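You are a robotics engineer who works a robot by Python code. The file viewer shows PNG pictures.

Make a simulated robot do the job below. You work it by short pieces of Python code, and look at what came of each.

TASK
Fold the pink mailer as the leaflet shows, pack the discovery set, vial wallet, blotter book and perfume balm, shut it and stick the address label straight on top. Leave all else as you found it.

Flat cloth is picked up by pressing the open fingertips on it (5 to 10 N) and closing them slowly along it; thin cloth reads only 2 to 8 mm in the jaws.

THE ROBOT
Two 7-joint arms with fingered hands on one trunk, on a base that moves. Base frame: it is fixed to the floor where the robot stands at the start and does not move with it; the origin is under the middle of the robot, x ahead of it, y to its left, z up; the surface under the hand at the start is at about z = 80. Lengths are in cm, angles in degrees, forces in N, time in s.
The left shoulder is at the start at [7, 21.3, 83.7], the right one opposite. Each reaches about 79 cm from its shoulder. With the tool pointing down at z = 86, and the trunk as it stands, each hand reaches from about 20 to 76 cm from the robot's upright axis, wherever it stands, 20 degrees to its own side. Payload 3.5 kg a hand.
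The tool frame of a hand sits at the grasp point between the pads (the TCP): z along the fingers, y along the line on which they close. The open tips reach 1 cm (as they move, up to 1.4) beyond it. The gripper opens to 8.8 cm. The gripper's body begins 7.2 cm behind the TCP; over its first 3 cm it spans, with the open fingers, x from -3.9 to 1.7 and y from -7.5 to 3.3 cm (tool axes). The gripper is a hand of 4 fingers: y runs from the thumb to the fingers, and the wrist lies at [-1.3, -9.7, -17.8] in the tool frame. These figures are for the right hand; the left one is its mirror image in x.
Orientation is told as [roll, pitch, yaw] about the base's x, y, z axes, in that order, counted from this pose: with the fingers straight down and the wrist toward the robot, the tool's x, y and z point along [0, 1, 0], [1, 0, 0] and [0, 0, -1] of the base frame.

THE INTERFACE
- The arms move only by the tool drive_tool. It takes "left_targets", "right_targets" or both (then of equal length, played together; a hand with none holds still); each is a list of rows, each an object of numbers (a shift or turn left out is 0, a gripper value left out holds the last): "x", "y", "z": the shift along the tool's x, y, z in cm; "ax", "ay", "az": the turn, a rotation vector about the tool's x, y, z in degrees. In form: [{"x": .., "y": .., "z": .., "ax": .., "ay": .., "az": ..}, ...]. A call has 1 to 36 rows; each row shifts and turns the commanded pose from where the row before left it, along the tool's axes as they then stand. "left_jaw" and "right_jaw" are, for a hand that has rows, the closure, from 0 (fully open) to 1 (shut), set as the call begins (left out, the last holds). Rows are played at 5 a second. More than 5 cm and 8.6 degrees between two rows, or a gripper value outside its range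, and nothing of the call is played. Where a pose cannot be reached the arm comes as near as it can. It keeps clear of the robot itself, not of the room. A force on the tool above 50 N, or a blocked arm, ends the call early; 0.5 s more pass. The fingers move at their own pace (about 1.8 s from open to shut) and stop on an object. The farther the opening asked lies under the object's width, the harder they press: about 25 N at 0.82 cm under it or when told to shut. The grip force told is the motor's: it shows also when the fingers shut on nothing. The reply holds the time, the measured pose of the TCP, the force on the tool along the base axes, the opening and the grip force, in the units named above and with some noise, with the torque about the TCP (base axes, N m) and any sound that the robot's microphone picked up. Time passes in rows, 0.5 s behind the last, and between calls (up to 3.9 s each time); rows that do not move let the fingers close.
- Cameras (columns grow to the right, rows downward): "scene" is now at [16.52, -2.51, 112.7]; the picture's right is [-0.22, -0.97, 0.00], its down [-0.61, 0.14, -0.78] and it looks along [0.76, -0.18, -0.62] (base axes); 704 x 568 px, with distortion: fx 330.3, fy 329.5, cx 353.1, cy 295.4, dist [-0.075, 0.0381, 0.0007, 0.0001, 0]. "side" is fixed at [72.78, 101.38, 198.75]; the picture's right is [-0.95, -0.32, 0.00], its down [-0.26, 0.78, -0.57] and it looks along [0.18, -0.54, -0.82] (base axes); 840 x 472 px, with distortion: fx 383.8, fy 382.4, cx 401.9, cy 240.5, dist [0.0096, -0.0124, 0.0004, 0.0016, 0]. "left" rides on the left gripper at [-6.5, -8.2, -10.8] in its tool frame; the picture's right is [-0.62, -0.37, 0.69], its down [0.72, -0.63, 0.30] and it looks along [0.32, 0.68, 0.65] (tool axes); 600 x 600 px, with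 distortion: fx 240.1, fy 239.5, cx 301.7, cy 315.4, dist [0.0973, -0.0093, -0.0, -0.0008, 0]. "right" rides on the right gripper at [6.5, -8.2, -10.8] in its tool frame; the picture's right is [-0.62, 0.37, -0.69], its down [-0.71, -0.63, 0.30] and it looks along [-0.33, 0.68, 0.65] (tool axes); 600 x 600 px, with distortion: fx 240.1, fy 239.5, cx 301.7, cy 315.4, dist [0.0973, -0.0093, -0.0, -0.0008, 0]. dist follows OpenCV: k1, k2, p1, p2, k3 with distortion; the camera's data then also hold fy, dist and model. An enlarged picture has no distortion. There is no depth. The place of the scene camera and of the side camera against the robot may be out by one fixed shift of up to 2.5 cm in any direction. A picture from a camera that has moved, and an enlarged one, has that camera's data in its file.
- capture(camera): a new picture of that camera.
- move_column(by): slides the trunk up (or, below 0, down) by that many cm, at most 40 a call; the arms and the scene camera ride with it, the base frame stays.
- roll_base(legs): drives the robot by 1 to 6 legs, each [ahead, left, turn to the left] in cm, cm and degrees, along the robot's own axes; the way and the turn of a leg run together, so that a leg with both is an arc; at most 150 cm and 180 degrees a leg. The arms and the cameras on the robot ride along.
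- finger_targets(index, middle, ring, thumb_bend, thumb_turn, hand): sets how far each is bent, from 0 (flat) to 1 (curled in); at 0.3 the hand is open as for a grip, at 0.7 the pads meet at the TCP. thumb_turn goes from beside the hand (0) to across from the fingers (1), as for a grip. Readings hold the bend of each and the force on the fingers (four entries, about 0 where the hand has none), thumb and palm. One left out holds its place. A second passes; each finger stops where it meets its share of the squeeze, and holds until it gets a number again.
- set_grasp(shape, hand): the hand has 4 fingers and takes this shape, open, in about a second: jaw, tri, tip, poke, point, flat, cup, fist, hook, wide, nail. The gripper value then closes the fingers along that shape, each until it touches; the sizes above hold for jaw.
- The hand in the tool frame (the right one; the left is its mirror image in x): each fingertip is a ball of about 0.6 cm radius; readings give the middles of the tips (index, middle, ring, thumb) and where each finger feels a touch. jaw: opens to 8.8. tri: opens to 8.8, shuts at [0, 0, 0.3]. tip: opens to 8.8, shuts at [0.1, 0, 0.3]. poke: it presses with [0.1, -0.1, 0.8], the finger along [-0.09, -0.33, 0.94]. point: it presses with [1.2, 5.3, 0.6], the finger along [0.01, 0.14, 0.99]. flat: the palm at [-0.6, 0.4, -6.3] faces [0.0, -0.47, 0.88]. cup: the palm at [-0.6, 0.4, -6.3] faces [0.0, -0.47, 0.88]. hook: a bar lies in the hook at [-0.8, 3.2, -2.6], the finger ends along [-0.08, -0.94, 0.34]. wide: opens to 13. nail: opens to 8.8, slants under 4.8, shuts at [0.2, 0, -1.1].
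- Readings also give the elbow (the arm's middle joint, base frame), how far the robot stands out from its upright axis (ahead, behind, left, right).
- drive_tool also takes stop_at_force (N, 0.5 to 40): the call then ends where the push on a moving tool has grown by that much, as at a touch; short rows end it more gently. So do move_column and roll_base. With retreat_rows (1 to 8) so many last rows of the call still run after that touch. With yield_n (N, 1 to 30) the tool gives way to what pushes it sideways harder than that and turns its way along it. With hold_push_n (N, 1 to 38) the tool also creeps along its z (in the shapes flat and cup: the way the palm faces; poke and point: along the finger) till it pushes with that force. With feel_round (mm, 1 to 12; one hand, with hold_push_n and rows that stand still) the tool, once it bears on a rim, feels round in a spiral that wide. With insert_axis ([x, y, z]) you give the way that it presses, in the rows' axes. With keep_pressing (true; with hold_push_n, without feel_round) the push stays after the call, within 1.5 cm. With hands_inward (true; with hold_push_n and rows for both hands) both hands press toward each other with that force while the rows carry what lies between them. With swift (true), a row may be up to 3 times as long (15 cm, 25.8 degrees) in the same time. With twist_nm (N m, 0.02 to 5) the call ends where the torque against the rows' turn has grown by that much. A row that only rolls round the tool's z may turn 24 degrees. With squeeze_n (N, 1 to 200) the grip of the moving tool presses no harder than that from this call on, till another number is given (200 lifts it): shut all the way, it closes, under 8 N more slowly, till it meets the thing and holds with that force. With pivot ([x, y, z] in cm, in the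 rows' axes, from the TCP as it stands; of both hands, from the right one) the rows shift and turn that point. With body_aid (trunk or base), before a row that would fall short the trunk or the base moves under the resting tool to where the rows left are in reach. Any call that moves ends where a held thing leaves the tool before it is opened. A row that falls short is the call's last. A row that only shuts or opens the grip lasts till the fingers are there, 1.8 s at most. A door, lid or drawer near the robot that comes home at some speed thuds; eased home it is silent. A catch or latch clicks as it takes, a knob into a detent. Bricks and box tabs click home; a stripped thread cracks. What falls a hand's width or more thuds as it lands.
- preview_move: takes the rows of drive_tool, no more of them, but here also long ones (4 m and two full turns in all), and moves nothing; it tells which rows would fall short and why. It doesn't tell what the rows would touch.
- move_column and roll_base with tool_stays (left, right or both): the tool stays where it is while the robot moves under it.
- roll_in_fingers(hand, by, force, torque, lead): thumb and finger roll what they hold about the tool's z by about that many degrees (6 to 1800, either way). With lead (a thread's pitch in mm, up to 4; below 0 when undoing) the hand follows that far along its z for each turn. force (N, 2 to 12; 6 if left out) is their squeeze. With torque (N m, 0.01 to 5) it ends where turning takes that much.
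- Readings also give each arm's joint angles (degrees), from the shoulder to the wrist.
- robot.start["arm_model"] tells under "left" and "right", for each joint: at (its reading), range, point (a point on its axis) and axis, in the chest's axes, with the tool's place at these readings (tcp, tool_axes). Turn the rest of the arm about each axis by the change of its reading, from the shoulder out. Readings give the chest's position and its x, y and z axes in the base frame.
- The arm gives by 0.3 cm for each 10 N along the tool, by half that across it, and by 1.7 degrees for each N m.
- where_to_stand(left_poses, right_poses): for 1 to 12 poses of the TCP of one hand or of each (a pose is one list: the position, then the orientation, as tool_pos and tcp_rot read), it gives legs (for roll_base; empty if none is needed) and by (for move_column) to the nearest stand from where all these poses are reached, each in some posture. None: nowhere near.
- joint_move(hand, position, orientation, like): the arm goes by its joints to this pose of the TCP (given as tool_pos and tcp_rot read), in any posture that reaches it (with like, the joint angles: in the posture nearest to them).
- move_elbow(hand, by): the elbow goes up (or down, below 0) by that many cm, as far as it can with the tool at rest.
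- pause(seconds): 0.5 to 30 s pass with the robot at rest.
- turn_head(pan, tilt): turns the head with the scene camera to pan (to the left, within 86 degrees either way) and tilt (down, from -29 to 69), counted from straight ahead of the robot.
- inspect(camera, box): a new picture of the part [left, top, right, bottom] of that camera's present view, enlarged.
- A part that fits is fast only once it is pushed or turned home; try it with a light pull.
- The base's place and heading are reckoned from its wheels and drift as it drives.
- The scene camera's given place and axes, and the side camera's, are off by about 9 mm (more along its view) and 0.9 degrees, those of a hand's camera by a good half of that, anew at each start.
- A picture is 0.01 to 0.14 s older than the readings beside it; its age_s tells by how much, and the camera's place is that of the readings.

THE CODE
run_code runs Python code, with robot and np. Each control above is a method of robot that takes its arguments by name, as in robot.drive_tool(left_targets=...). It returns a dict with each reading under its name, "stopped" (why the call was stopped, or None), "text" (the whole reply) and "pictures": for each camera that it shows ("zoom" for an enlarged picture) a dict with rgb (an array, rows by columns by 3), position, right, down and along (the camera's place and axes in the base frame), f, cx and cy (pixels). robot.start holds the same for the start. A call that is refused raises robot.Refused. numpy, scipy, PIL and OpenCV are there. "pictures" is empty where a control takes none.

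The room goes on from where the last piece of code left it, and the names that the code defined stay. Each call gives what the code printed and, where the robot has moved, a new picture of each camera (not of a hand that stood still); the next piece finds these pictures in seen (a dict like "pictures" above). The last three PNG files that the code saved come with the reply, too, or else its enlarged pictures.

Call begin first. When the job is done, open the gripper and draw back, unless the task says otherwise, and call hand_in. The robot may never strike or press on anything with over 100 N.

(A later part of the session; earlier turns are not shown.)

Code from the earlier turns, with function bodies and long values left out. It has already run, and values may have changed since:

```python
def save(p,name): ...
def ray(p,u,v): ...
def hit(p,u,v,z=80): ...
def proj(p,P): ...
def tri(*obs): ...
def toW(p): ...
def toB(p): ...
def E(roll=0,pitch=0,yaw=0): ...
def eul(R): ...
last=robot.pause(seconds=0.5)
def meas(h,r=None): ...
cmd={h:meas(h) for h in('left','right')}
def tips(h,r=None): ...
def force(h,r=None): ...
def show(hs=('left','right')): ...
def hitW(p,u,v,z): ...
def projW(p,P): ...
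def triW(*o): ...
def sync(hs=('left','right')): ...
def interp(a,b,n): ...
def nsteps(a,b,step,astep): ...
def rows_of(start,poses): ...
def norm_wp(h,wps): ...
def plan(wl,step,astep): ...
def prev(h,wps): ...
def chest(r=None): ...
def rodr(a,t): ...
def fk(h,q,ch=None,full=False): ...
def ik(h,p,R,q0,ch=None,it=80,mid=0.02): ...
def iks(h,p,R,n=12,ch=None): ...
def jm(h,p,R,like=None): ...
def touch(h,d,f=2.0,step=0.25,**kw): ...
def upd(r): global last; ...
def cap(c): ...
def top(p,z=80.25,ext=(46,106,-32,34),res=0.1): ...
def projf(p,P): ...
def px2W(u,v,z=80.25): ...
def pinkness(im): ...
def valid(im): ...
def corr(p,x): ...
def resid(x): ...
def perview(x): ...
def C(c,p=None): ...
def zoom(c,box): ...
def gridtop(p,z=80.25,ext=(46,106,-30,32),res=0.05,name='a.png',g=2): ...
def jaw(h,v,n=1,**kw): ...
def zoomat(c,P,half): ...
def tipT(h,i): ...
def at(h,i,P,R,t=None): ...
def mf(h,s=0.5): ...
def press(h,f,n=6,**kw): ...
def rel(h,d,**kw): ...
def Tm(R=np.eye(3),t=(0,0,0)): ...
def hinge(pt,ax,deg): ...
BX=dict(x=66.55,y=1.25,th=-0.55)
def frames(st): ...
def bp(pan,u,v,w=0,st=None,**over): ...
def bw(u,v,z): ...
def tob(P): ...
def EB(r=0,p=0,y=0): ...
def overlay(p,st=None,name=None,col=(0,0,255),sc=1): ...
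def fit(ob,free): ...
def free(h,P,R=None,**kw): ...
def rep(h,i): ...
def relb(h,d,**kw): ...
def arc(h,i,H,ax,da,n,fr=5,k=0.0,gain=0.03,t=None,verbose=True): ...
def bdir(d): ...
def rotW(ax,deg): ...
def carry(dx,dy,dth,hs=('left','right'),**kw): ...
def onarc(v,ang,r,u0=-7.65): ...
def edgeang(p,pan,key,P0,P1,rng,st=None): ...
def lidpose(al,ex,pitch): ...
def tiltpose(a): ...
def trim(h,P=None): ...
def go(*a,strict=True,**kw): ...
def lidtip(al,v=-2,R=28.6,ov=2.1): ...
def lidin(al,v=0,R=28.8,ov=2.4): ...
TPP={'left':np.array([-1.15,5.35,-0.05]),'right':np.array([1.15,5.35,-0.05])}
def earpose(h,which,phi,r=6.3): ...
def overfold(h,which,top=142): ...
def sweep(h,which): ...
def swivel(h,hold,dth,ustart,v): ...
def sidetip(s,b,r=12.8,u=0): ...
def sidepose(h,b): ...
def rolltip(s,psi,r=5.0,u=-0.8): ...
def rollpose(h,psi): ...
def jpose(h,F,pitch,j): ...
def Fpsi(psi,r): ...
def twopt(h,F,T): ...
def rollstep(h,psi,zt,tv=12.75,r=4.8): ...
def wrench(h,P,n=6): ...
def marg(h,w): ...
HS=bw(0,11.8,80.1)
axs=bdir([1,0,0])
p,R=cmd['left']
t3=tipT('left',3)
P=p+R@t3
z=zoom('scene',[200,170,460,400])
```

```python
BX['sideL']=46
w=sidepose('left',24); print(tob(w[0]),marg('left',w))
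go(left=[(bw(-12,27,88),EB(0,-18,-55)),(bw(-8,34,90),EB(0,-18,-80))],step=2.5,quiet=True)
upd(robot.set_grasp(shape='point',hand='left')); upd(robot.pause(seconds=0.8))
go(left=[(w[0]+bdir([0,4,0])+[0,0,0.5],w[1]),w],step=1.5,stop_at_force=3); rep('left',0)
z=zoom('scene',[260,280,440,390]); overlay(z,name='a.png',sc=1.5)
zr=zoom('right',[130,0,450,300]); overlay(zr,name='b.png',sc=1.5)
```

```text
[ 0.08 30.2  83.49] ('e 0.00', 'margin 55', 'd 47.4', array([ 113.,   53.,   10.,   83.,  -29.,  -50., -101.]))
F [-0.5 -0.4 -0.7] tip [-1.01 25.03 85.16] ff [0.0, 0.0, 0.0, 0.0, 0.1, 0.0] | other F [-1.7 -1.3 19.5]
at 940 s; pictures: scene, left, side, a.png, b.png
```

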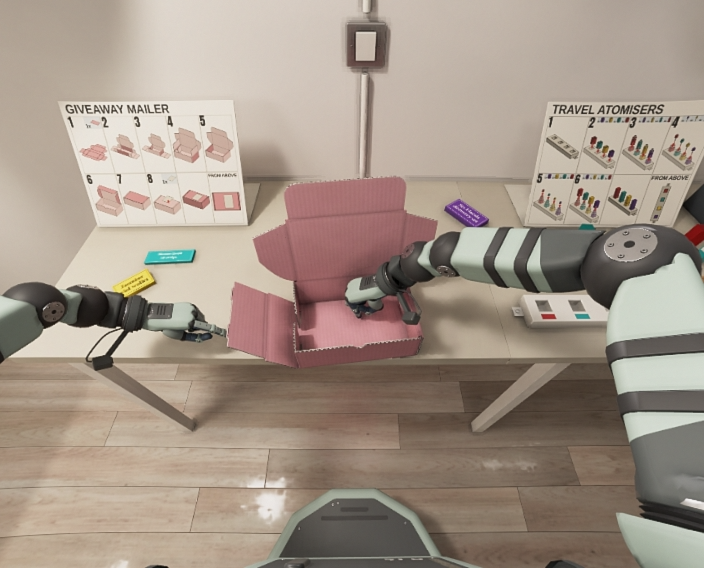

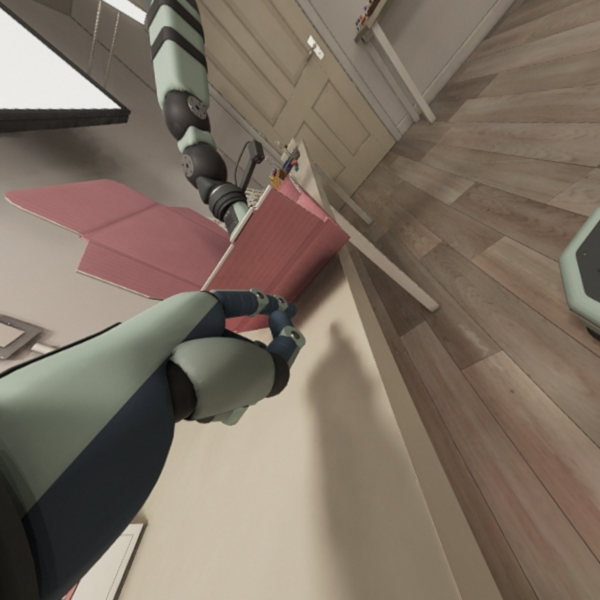

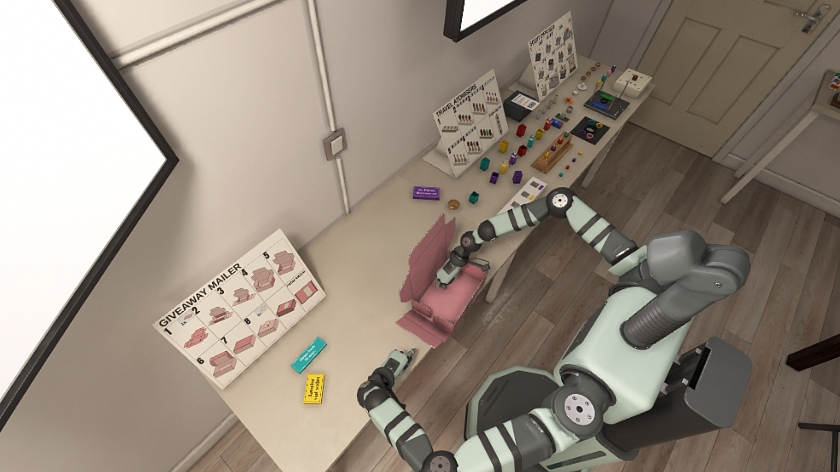

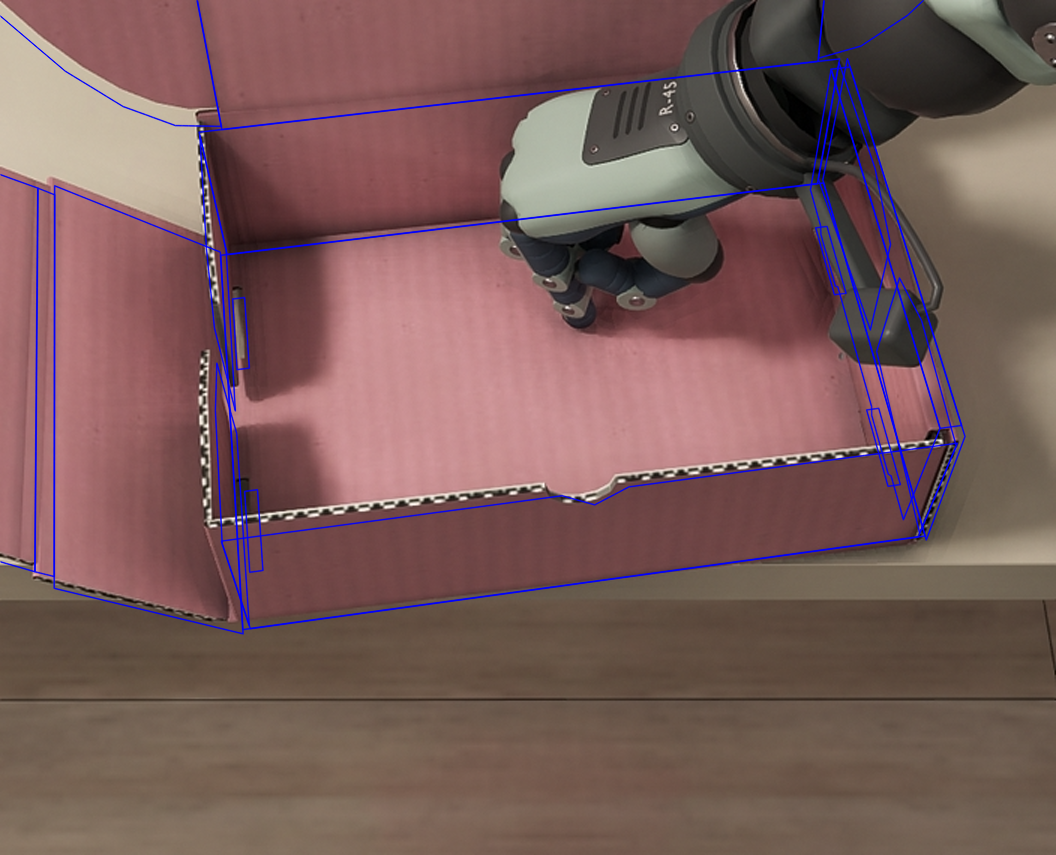

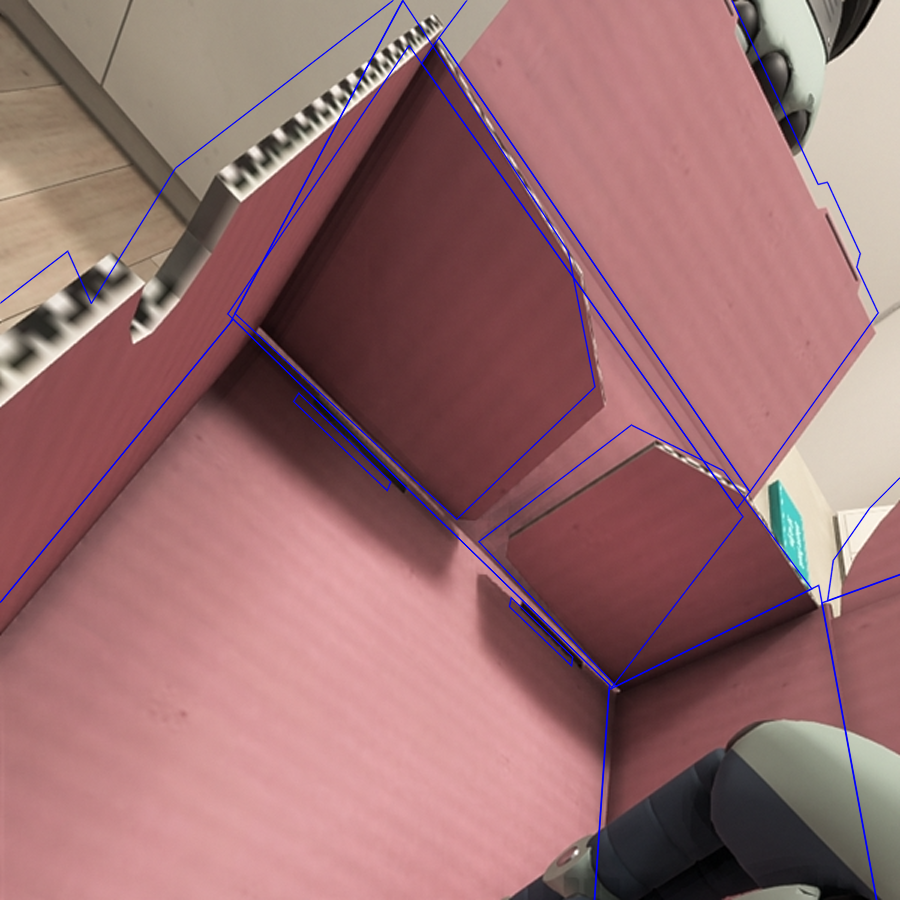

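```python
s_=1.5
fit([(z,'base',-7.75,11.75,(230/s_,620/s_)),(z,'base',-7.75,-11.75,(918/s_,541/s_)),(z,'front',-14.95,11.55,(209/s_,523/s_)),(z,'front',-14.95,-11.55,(947/s_,440/s_)),(z,'back',15,11.55,(198/s_,112/s_)),(z,'sideL',7.8,19.25,(50/s_,178/s_)),(z,'sideL',-7.8,19.25,(35/s_,577/s_)),
(z,'feL',-13.15,18.75,(205/s_,351/s_)),(z,'beL',7.95,18.75,(235/s_,385/s_)),
(zr,'front',-14.95,11.55,(440/s_,30/s_)),(zr,'feL',-13.15,18.75,(604/s_,404/s_)),(zr,'beL',13.3,18.75,(657/s_,442/s_)),(zr,'base',-2.5,11.2,(404/s_,491/s_)),(zr,'base',5.6,11.2,(581/s_,666/s_)),(zr,'back',15,11.55,(835/s_,613/s_))],['x','y','th','front','back','feL','beL','sideL'])
overlay(z,name='a.png',sc=1.5); overlay(zr,name='b.png',sc=1.5);
```

```text
{'x': 54.19, 'y': 0.52, 'th': 6.61, 'front': 89.55, 'back': 84.52, 'feL': 87.96, 'beL': 91.87, 'sideL': 42.43} res [ 0.12 -0.03 -0.1   0.03 -0.   -0.06 -0.04  0.01  0.06 -0.03 -0.04 -0.03 -0.   -0.03 -0.03 -0.02  0.02  0.21  0.04 -0.1   0.02  0.04  0.21  0.01
 -0.04  0.12 -0.03  0.14 -0.13 -0.19]
at 940 s; pictures: a.png, b.png
```

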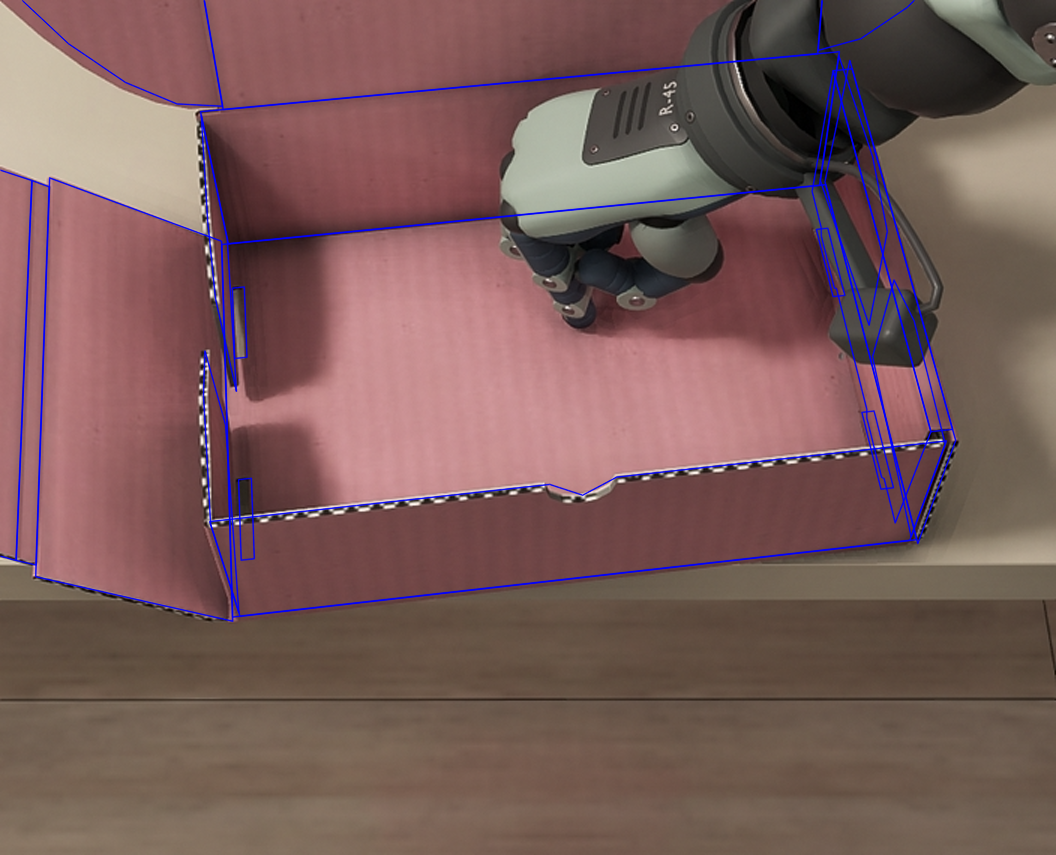

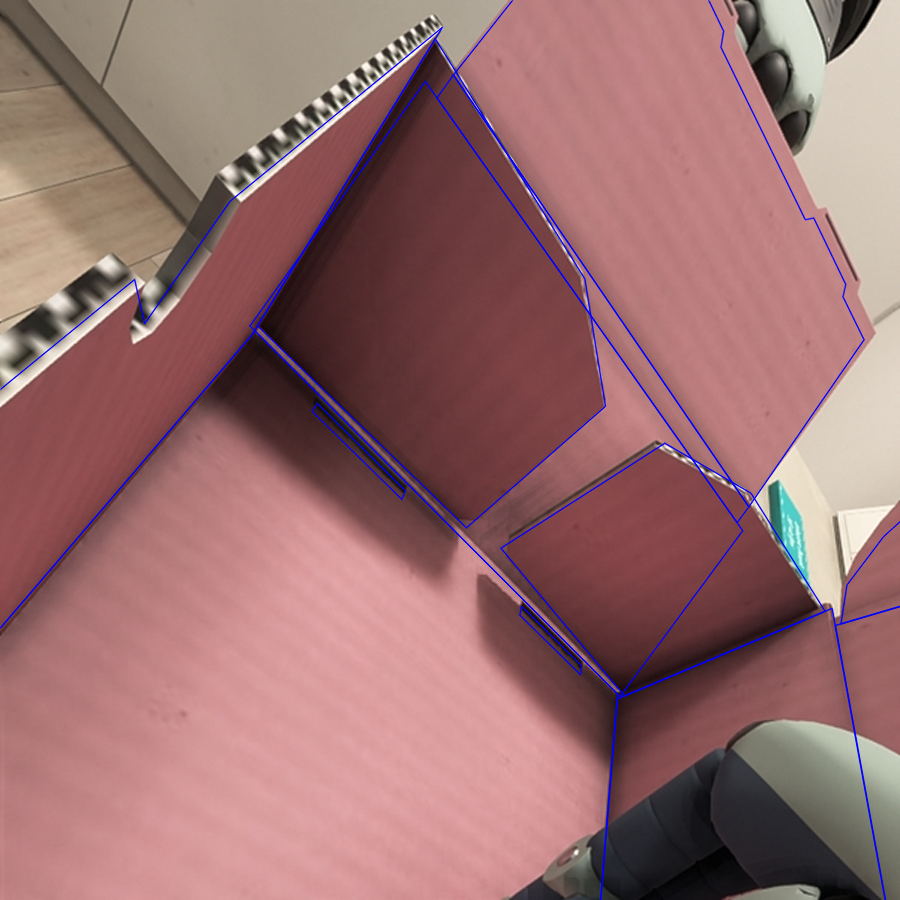

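```python
for seg in ((30,38,46),(54,62,70),(77,84,90),(95,)):
    r=go(left=[sidepose('left',b) for b in seg],step=0.9,hold=1,stop_at_force=4,quiet=True); rep('left',0)
    if r['stopped']: raise RuntimeError
z=zoom('scene',[230,220,450,390]); overlay(z,{**BX,'sideL':90,'brL':4,'inL':4},name='a.png',sc=1.5)
for seg in ((18,30,42),(54,66,78),(90,100),(108,116)):
    r=go(left=[rollpose('left',b) for b in seg],step=0.6,astep=4,hold=1,stop_at_force=5,quiet=True); rep('left',0)
    if r['stopped']: raise RuntimeError
z=zoom('scene',[230,220,450,390]); overlay(z,{**BX,'sideL':90,'brL':58,'inL':58},name='b.png',sc=1.5)
```

```text
F [ 0.4  0.1 -0.5] tip [-0.84 21.49 89.23] ff [0.1, 0.1, 0.0, 0.0, 0.0, 0.1] | other F [-2.9 -0.8 19.6]
F [0.3 0.7 0.8] tip [-0.91 17.08 91.83] ff [0.6, 0.0, 0.0, 0.1, 0.0, 0.1] | other F [-1.7 -1.8 20.1]
F [ 0.5  1.7 -0.6] tip [-0.88 12.72 93.14] ff [0.8, 0.1, 0.1, 0.1, 0.0, 0.1] | other F [-2.5 -0.4 20. ]
F [0.8 1.2 0. ] tip [-0.95 11.5  92.79] ff [1.1, 0.0, 0.1, 0.0, 0.0, 0.1] | other F [-2.7 -1.4 19.8]
F [-1.   2.2  0.7] tip [-0.85  9.02 92.3 ] ff [2.4, 0.0, 0.0, 0.0, 0.1, 0.1] | other F [-1.3 -0.9 21.2]
F [-0.8  1.   2.1] tip [-0.94  6.35 90.18] ff [1.9, 0.0, 0.0, 0.1, 0.1, 0.1] | other F [-1.6 -1.2 19.9]
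F [ 0.1 -0.7  2.2] tip [-0.97  6.45 88.16] ff [2.0, 0.0, 0.0, 0.1, 0.0, 0.0] | other F [-2.7 -1.  21.2]
F [-0.1 -2.2  3.9] tip [-0.72  6.68 86.92] ff [3.7, 0.1, 0.0, 0.1, 0.1, 0.1] | other F [-1.5  0.  19.7]
at 956 s; pictures: scene, left, side, a.png, b.png
```

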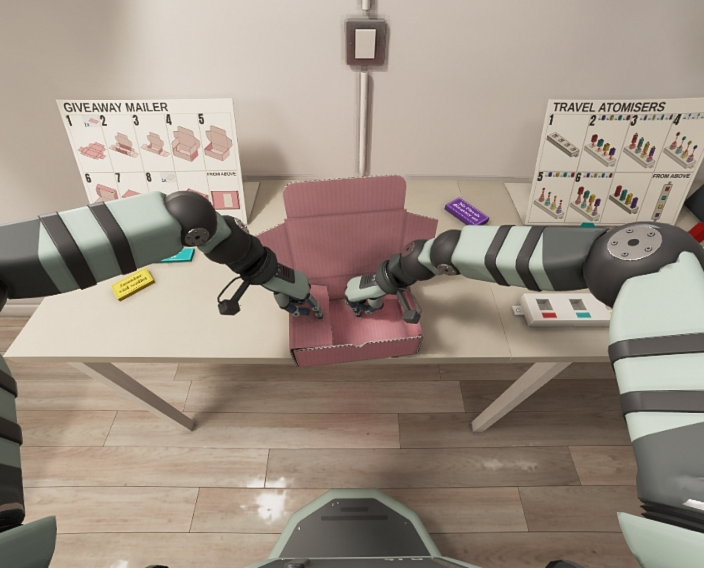

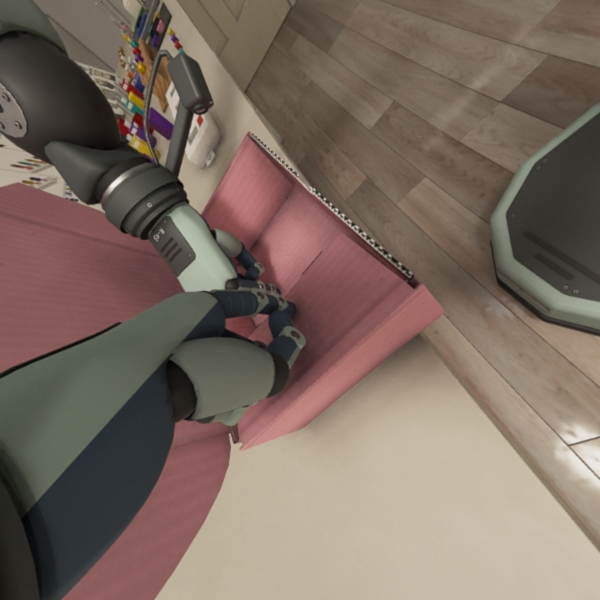

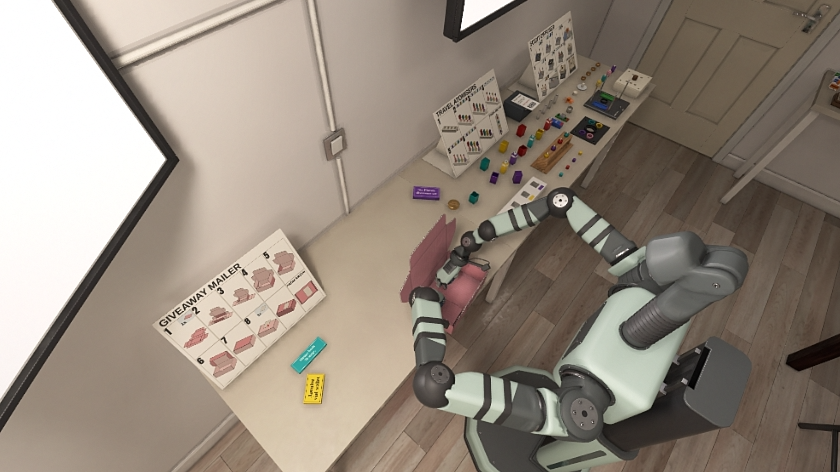

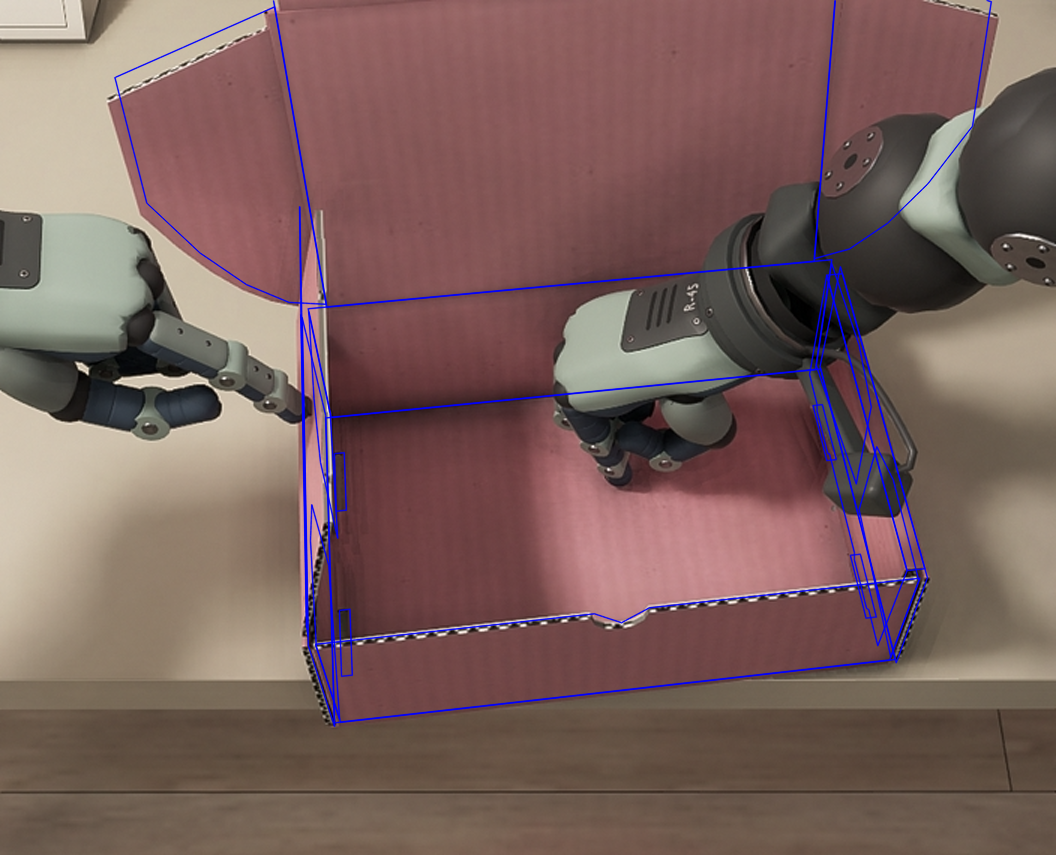

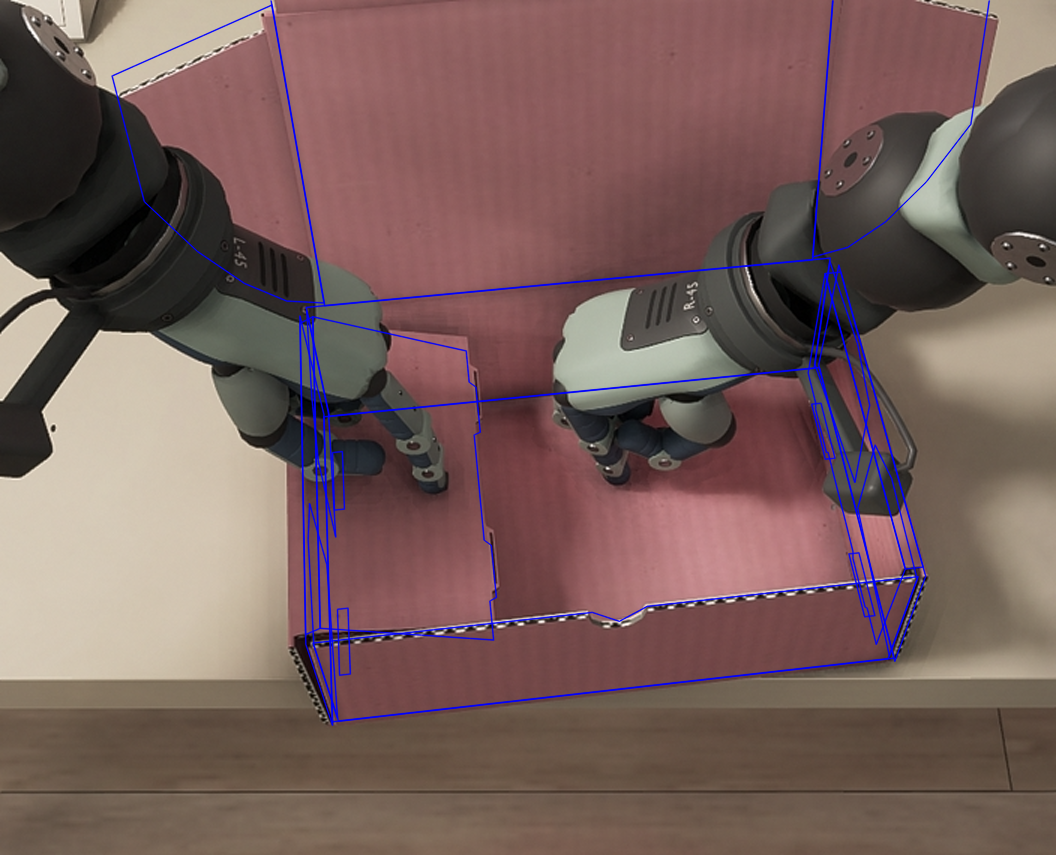

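```python
go(left=[rollpose('left',b) for b in (104,90,75,60)],step=0.8,astep=5,quiet=True)
go(left=[at('left',0,bw(-0.8,10,93.5),cmd['left'][1],TPP['left']),at('left',0,bw(-0.8,14,97),EB(0,-25,-88),TPP['left'])],step=1,astep=5,quiet=True)
upd(robot.set_grasp(shape='jaw',hand='left')); upd(robot.pause(seconds=0.8))
go(left=[jpose('left',(15,96),-30,0)],step=1.5); print([tob(t) for t in tips('left')])
z=zoom('scene',[230,220,450,390]); overlay(z,{**BX,'sideL':60,'brL':36,'inL':36},name='a.png',sc=1.5)
```

```text
[array([-1.32, 15.02, 96.02]), array([ 0.08, 14.85, 96.  ]), array([ 1.52, 14.93, 96.31]), array([-0.74, 23.71, 91.29])]
at 964 s; pictures: scene, left, side, a.png
```

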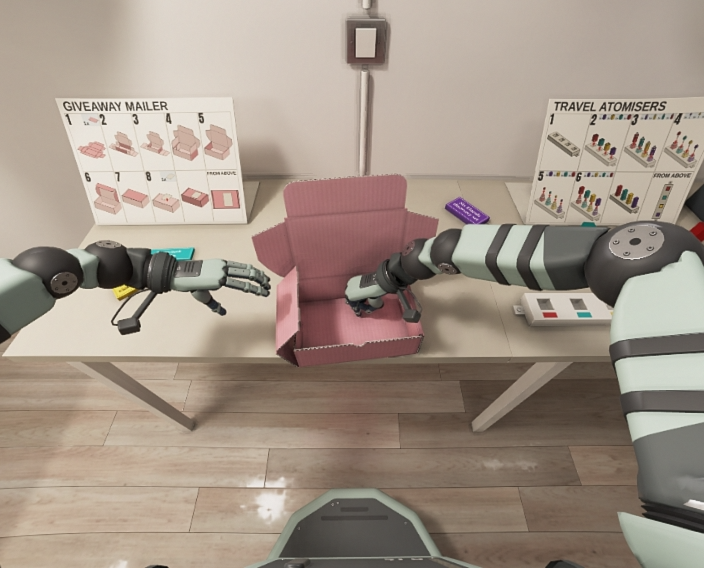

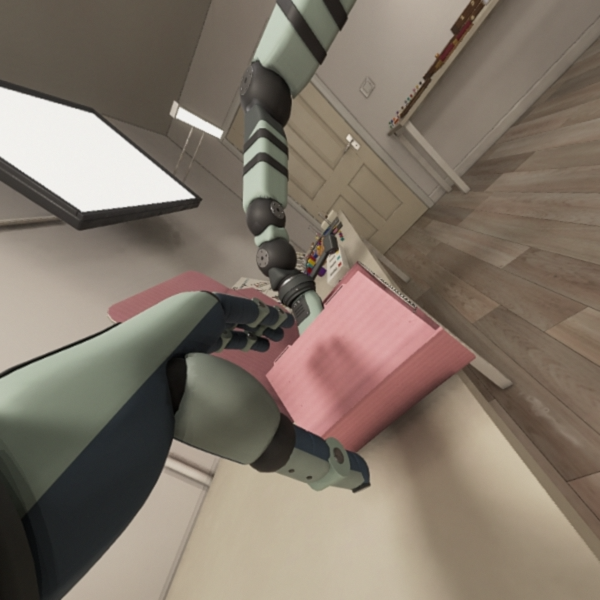

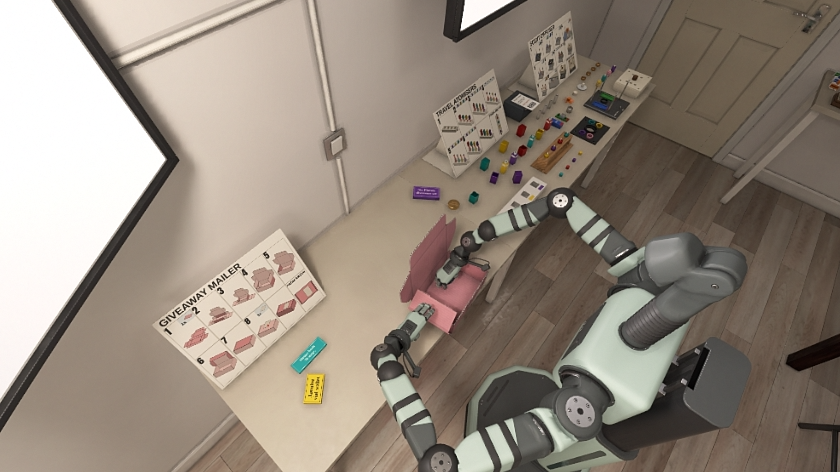

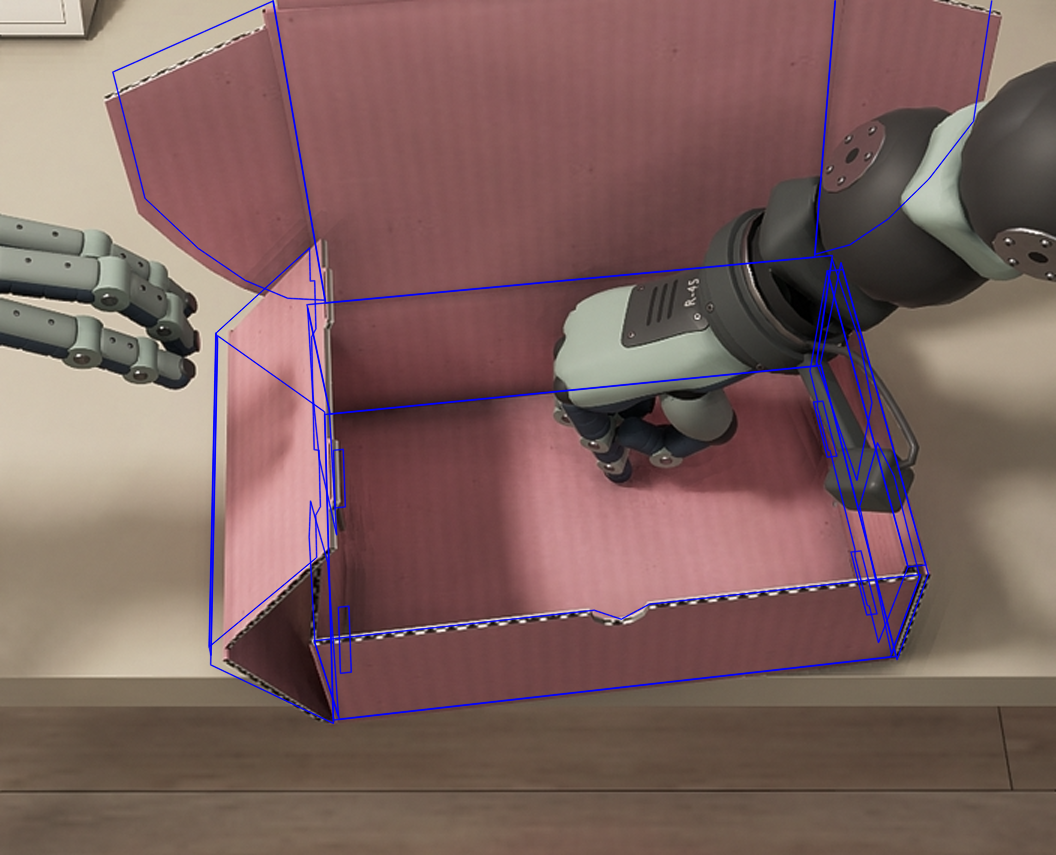

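```python
for F in ((13.2,92.6),(11.5,92.3),(9.5,91.9)):
    r=go(left=[jpose('left',F,-30,0)],step=0.6,hold=1,quiet=True); rep('left',1)
for psi in (62,72,82,92):
    r=go(left=[jpose('left',Fpsi(psi,4.8),-30,0)],step=0.5,hold=1,quiet=True); rep('left',1); print('   thumb',tob(tips('left')[3]))
z=zoom('scene',[230,220,450,390]); overlay(z,{**BX,'sideL':86,'brL':48,'inL':48},name='a.png',sc=1.5)
rollstep('left',92,84.6,14); rollstep('left',94,85,13); rollstep('left',103,84.9); rollstep('left',112,84.7); rollstep('left',122,84.4)
z=zoom('scene',[230,220,450,390]); overlay(z,{**BX,'sideL':89,'brL':61,'inL':61},name='b.png',sc=1.5)
```

```text
F [-0.3  0.5 -0.3] tip [-0.09 12.96 92.64] ff [0.0, 0.0, 0.1, 0.0, 0.0, 0.0] | other F [-0.6 -1.5 19.8]
F [0.3 0.7 0.3] tip [-0.02 11.26 92.37] ff [0.1, 0.3, 0.1, 0.0, 0.0, 0.1] | other F [-1.4 -1.4 20.3]
F [-0.   0.9  0. ] tip [ 0.02  9.3  91.84] ff [0.0, 0.4, 0.0, 0.0, 0.1, 0.0] | other F [-0.8 -0.7 19.9]
F [-0.4 -0.6 -0.8] tip [-0.03  7.34 91.01] ff [0.0, 0.4, 0.1, 0.0, 0.0, 0.0] | other F [-1.8 -0.4 20. ]
   thumb [-0.83 16.18 86.26]
F [-0.1 -0.4  1.3] tip [-0.16  6.92 90.38] ff [0.0, 0.6, 0.1, 0.2, 0.0, 0.0] | other F [-1.4  0.1 19. ]
   thumb [-0.96 15.76 85.63]
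F [-0.1 -0.   0.8] tip [ 0.07  6.54 89.44] ff [0.0, 0.8, 0.1, 0.0, 0.0, 0.0] | other F [-3.  -0.5 19.9]
   thumb [-0.75 15.37 84.67]
F [-0.9  0.4  1.3] tip [ 0.25  6.31 88.66] ff [0.2, 0.7, 0.0, 0.0, 0.0, 0.0] | other F [-2.8 -1.1 19.8]
   thumb [-0.73 15.08 83.85]
92 j 0.17 mid [ 0.07  6.2  88.68] th [-0.85 13.88 84.76] ff [0.2, 0.6, 0.1, 0.1, 0.0, 0.0] F [ 0.4 -0.2  0.6]
94 j 0.30 mid [-0.08  6.4  88.4 ] th [-1.04 13.05 85.05] ff [0.1, 0.9, 0.0, 0.1, 0.8, 0.0] F [-1.1 -0.   1.7]
103 j 0.35 mid [-0.05  6.53 87.68] th [-0.79 12.52 85.18] ff [0.5, 0.9, 0.0, 0.0, 2.7, 0.0] F [-0.   1.6  1.8]
112 j 0.39 mid [-0.07  6.39 86.9 ] th [-0.87 12.68 84.75] ff [1.0, 0.6, 0.0, 0.1, 0.6, 0.1] F [-0.2  0.2  2.4]
122 j 0.43 mid [-0.04  6.74 86.04] th [-0.94 12.63 84.55] ff [0.9, 0.5, 0.2, 0.0, 1.8, 0.0] F [0.  0.4 2.1]
at 985 s; pictures: scene, left, side, a.png, b.png
```

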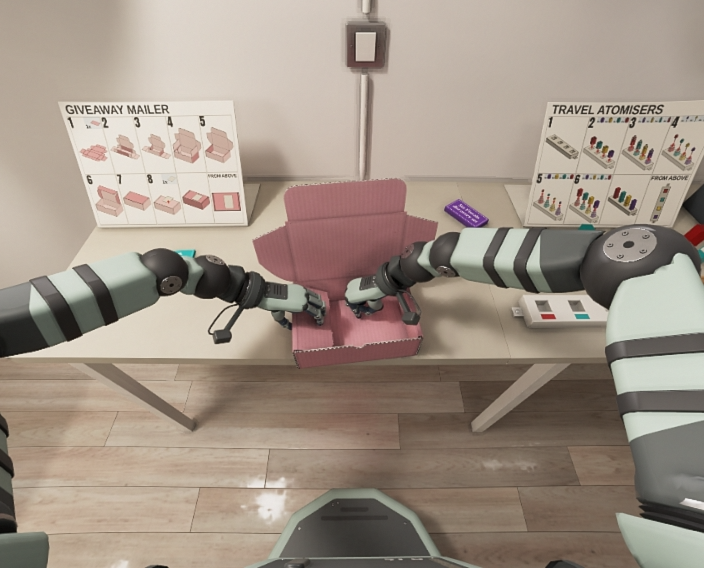

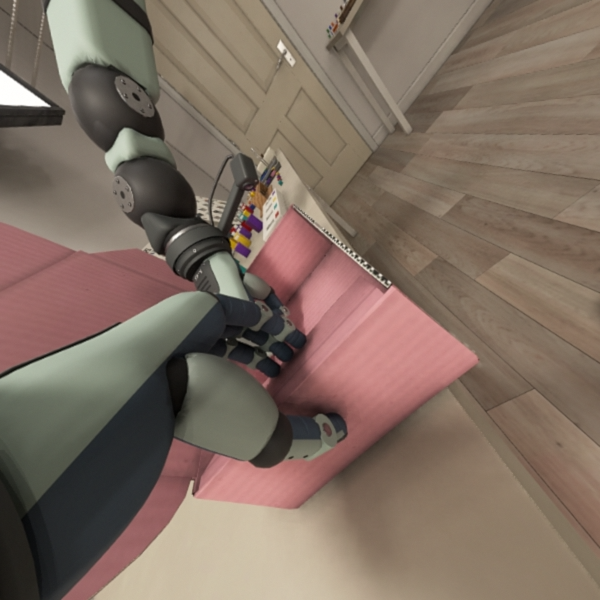

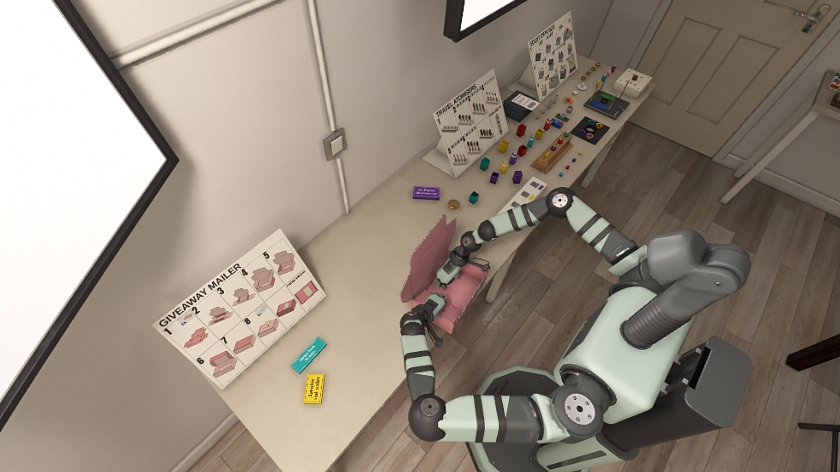

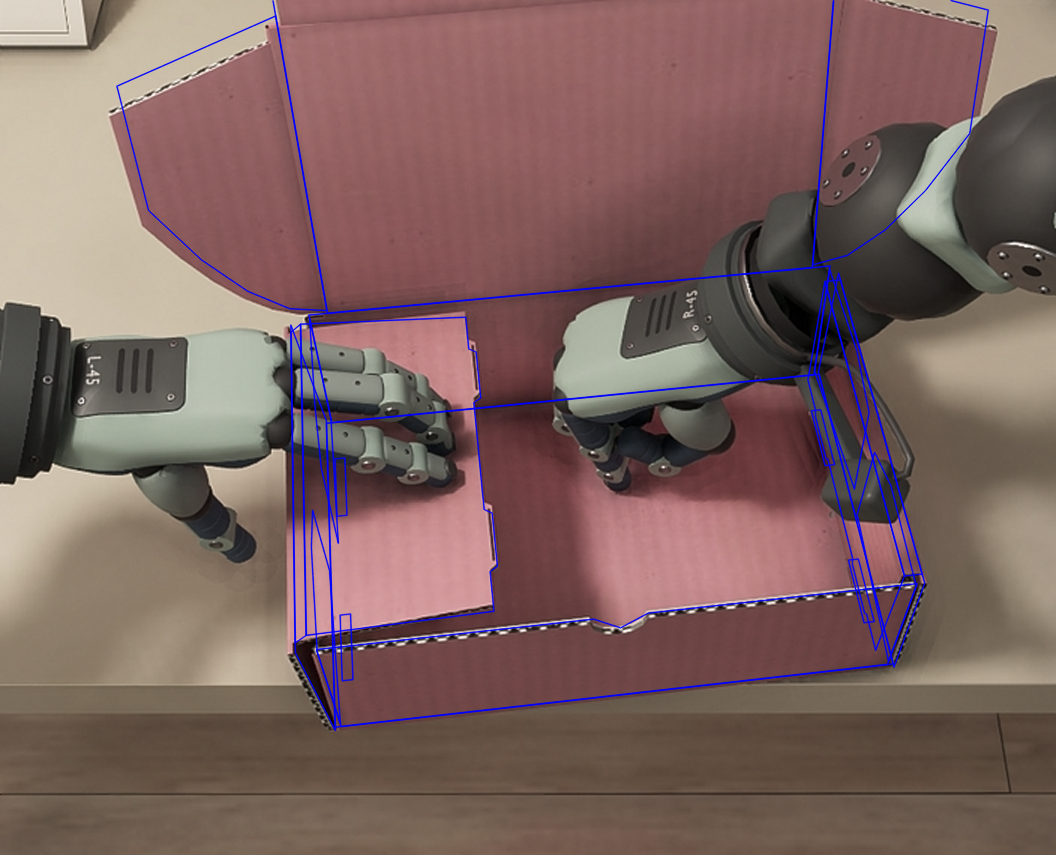

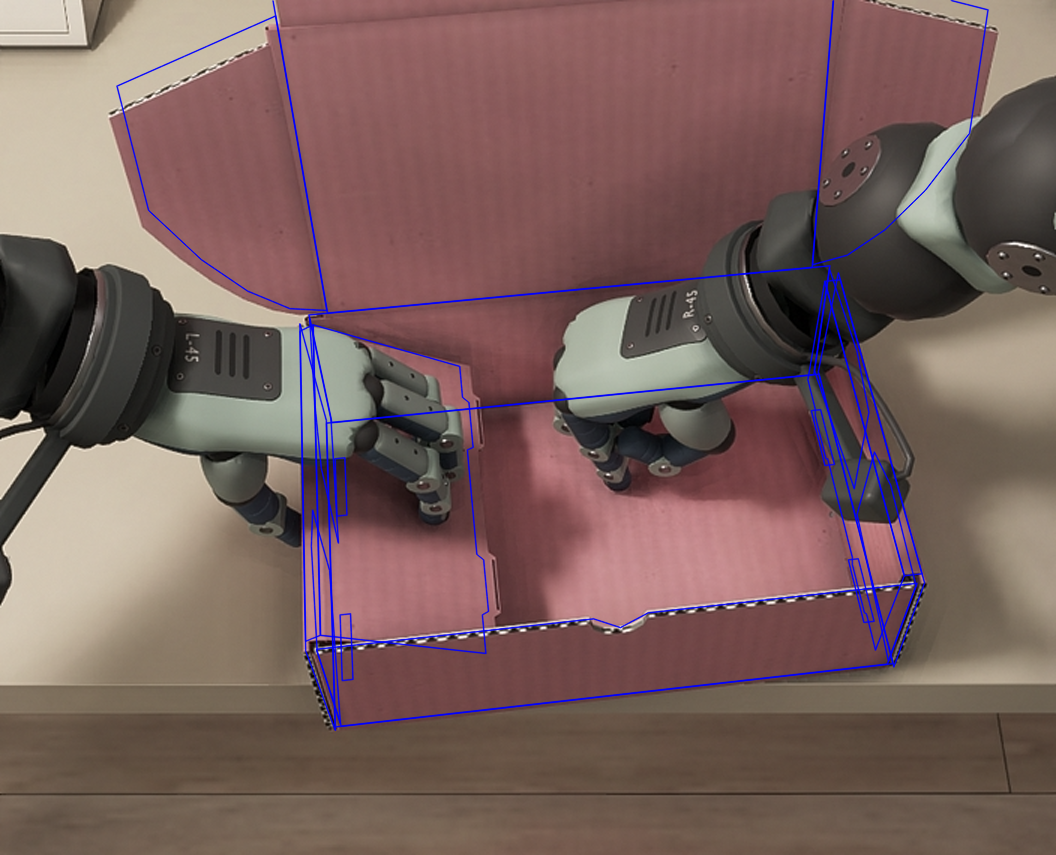

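```python
rollstep('left',128,83.8,r=5.4); rollstep('left',134,83.2,r=6.1); rollstep('left',143,82.8,r=6.1); rollstep('left',151,82.4,r=6.05); rollstep('left',158,82.2,r=6.0); rollstep('left',164,82.1,r=5.95)
zr=zoom('right',[150,30,430,310]); save(zr,'b.png')
```

```text
128 j 0.41 mid [ 0.16  6.3  85.13] th [-0.87 12.58 83.83] ff [0.7, 0.3, 0.3, 0.0, 0.4, 0.0] F [-0.2  0.9  1.7]
134 j 0.39 mid [-0.04  5.94 84.3 ] th [-0.98 12.48 83.27] ff [0.7, 0.5, 0.8, 0.1, 0.6, 0.0] F [-1.4  0.2  2. ]
143 j 0.47 mid [ 0.11  7.15 83.36] th [-0.85 12.51 82.84] ff [1.4, 0.5, 0.0, 0.0, 4.2, 0.0] F [-0.4  1.8  1.8]
151 j 0.55 mid [ 0.08  7.53 82.92] th [-0.78 12.6  82.67] ff [1.2, 0.3, 0.0, 0.0, 1.7, 0.1] F [0.5 1.  1.6]
158 j 0.62 mid [ 0.11  8.35 82.57] th [-0.75 12.48 82.39] ff [1.2, 0.4, 0.0, 0.0, 3.3, 0.0] F [-0.3  2.4  2.9]
164 j 0.69 mid [ 0.26  8.81 82.22] th [-0.65 12.6  82.26] ff [2.6, 1.0, 0.1, 0.0, 5.0, 0.0] F [-0.7  1.1  0.9]
at 993 s; pictures: scene, left, side, b.png
```

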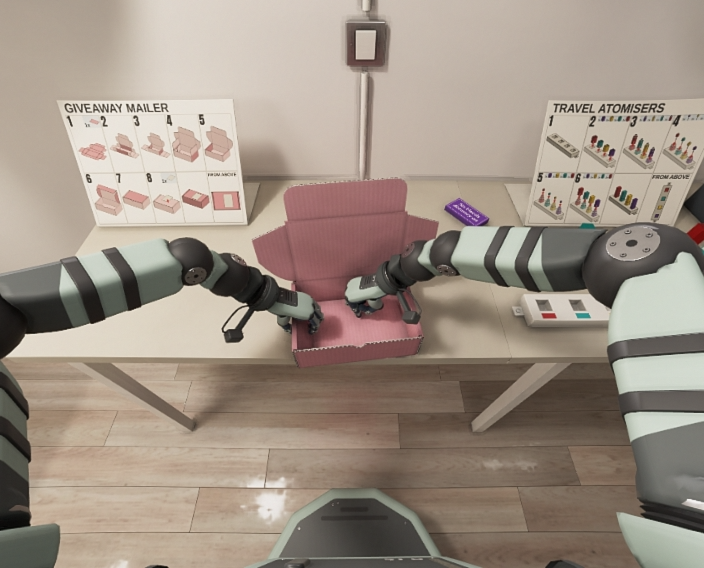

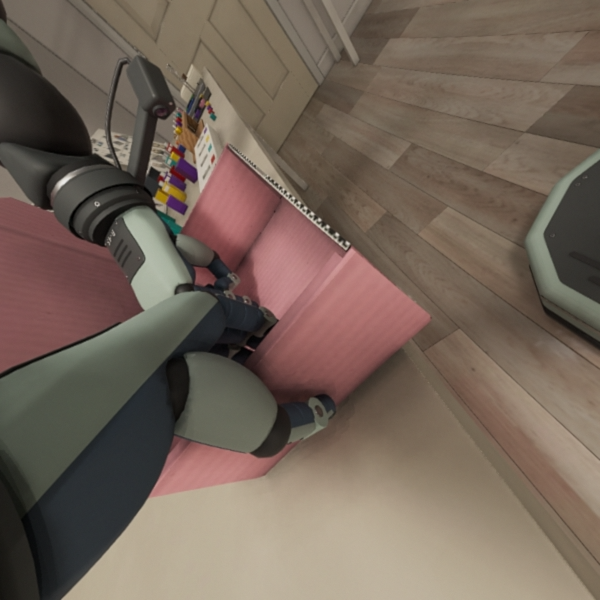

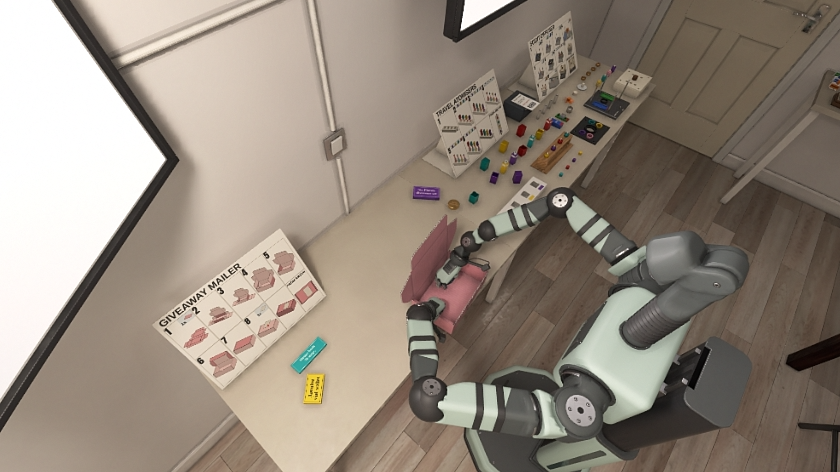

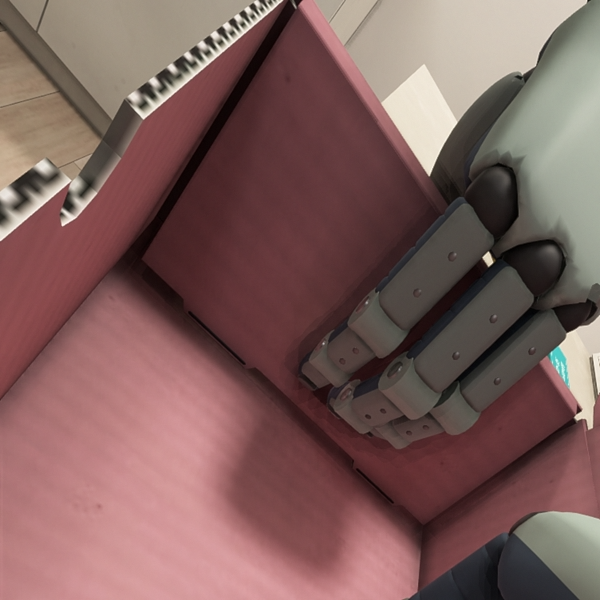

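```python
for j,v,pt in ((0.76,10.95,0),(0.83,11.2,1),(0.9,11.4,2),(1.0,11.45,2)):
    r=go(left=[(bw(-0.9,v,82.1),EB(0,pt,-90))],left_jaw=j,step=0.3,hold=3,squeeze_n=200,quiet=True)
    t=tips('left'); print(j,'idx',tob(t[0]),'mid',tob(t[1]),'th',tob(t[3]),last['left_opening'],last['left_finger forces'],force('left').round(1))
zr=zoom('right',[150,30,430,310]); save(zr,'a.png')
r=jaw('left',0.8,n=5)
zr=zoom('right',[150,30,430,310]); save(zr,'b.png')
```

```text
0.76 idx [-1.24  8.97 82.08] mid [ 0.11  8.99 82.22] th [-0.75 12.51 82.16] 2.34 [4.5, 2.1, 0.3, 0.1, 6.8, 0.0] [-1.1  0.2  6.1]
0.83 idx [-1.25  9.46 82.2 ] mid [ 0.08  9.38 82.3 ] th [-0.78 12.43 82.34] 1.97 [9.9, 4.8, 1.7, 0.0, 16.3, 0.0] [1.3 0.3 5.2]
0.9 idx [-1.23  9.86 82.06] mid [ 0.25  9.76 82.2 ] th [-0.79 12.36 82.36] 1.65 [11.9, 5.5, 1.2, 0.1, 20.1, 0.0] [0.3 2.3 4.2]
1.0 idx [-1.39 10.15 82.12] mid [ 0.09 10.06 82.19] th [-0.82 12.5  82.37] 1.53 [10.4, 4.3, 1.8, 0.0, 18.7, 0.1] [0.5 1.6 4. ]
at 1000 s; pictures: scene, left, side, a.png, b.png
```

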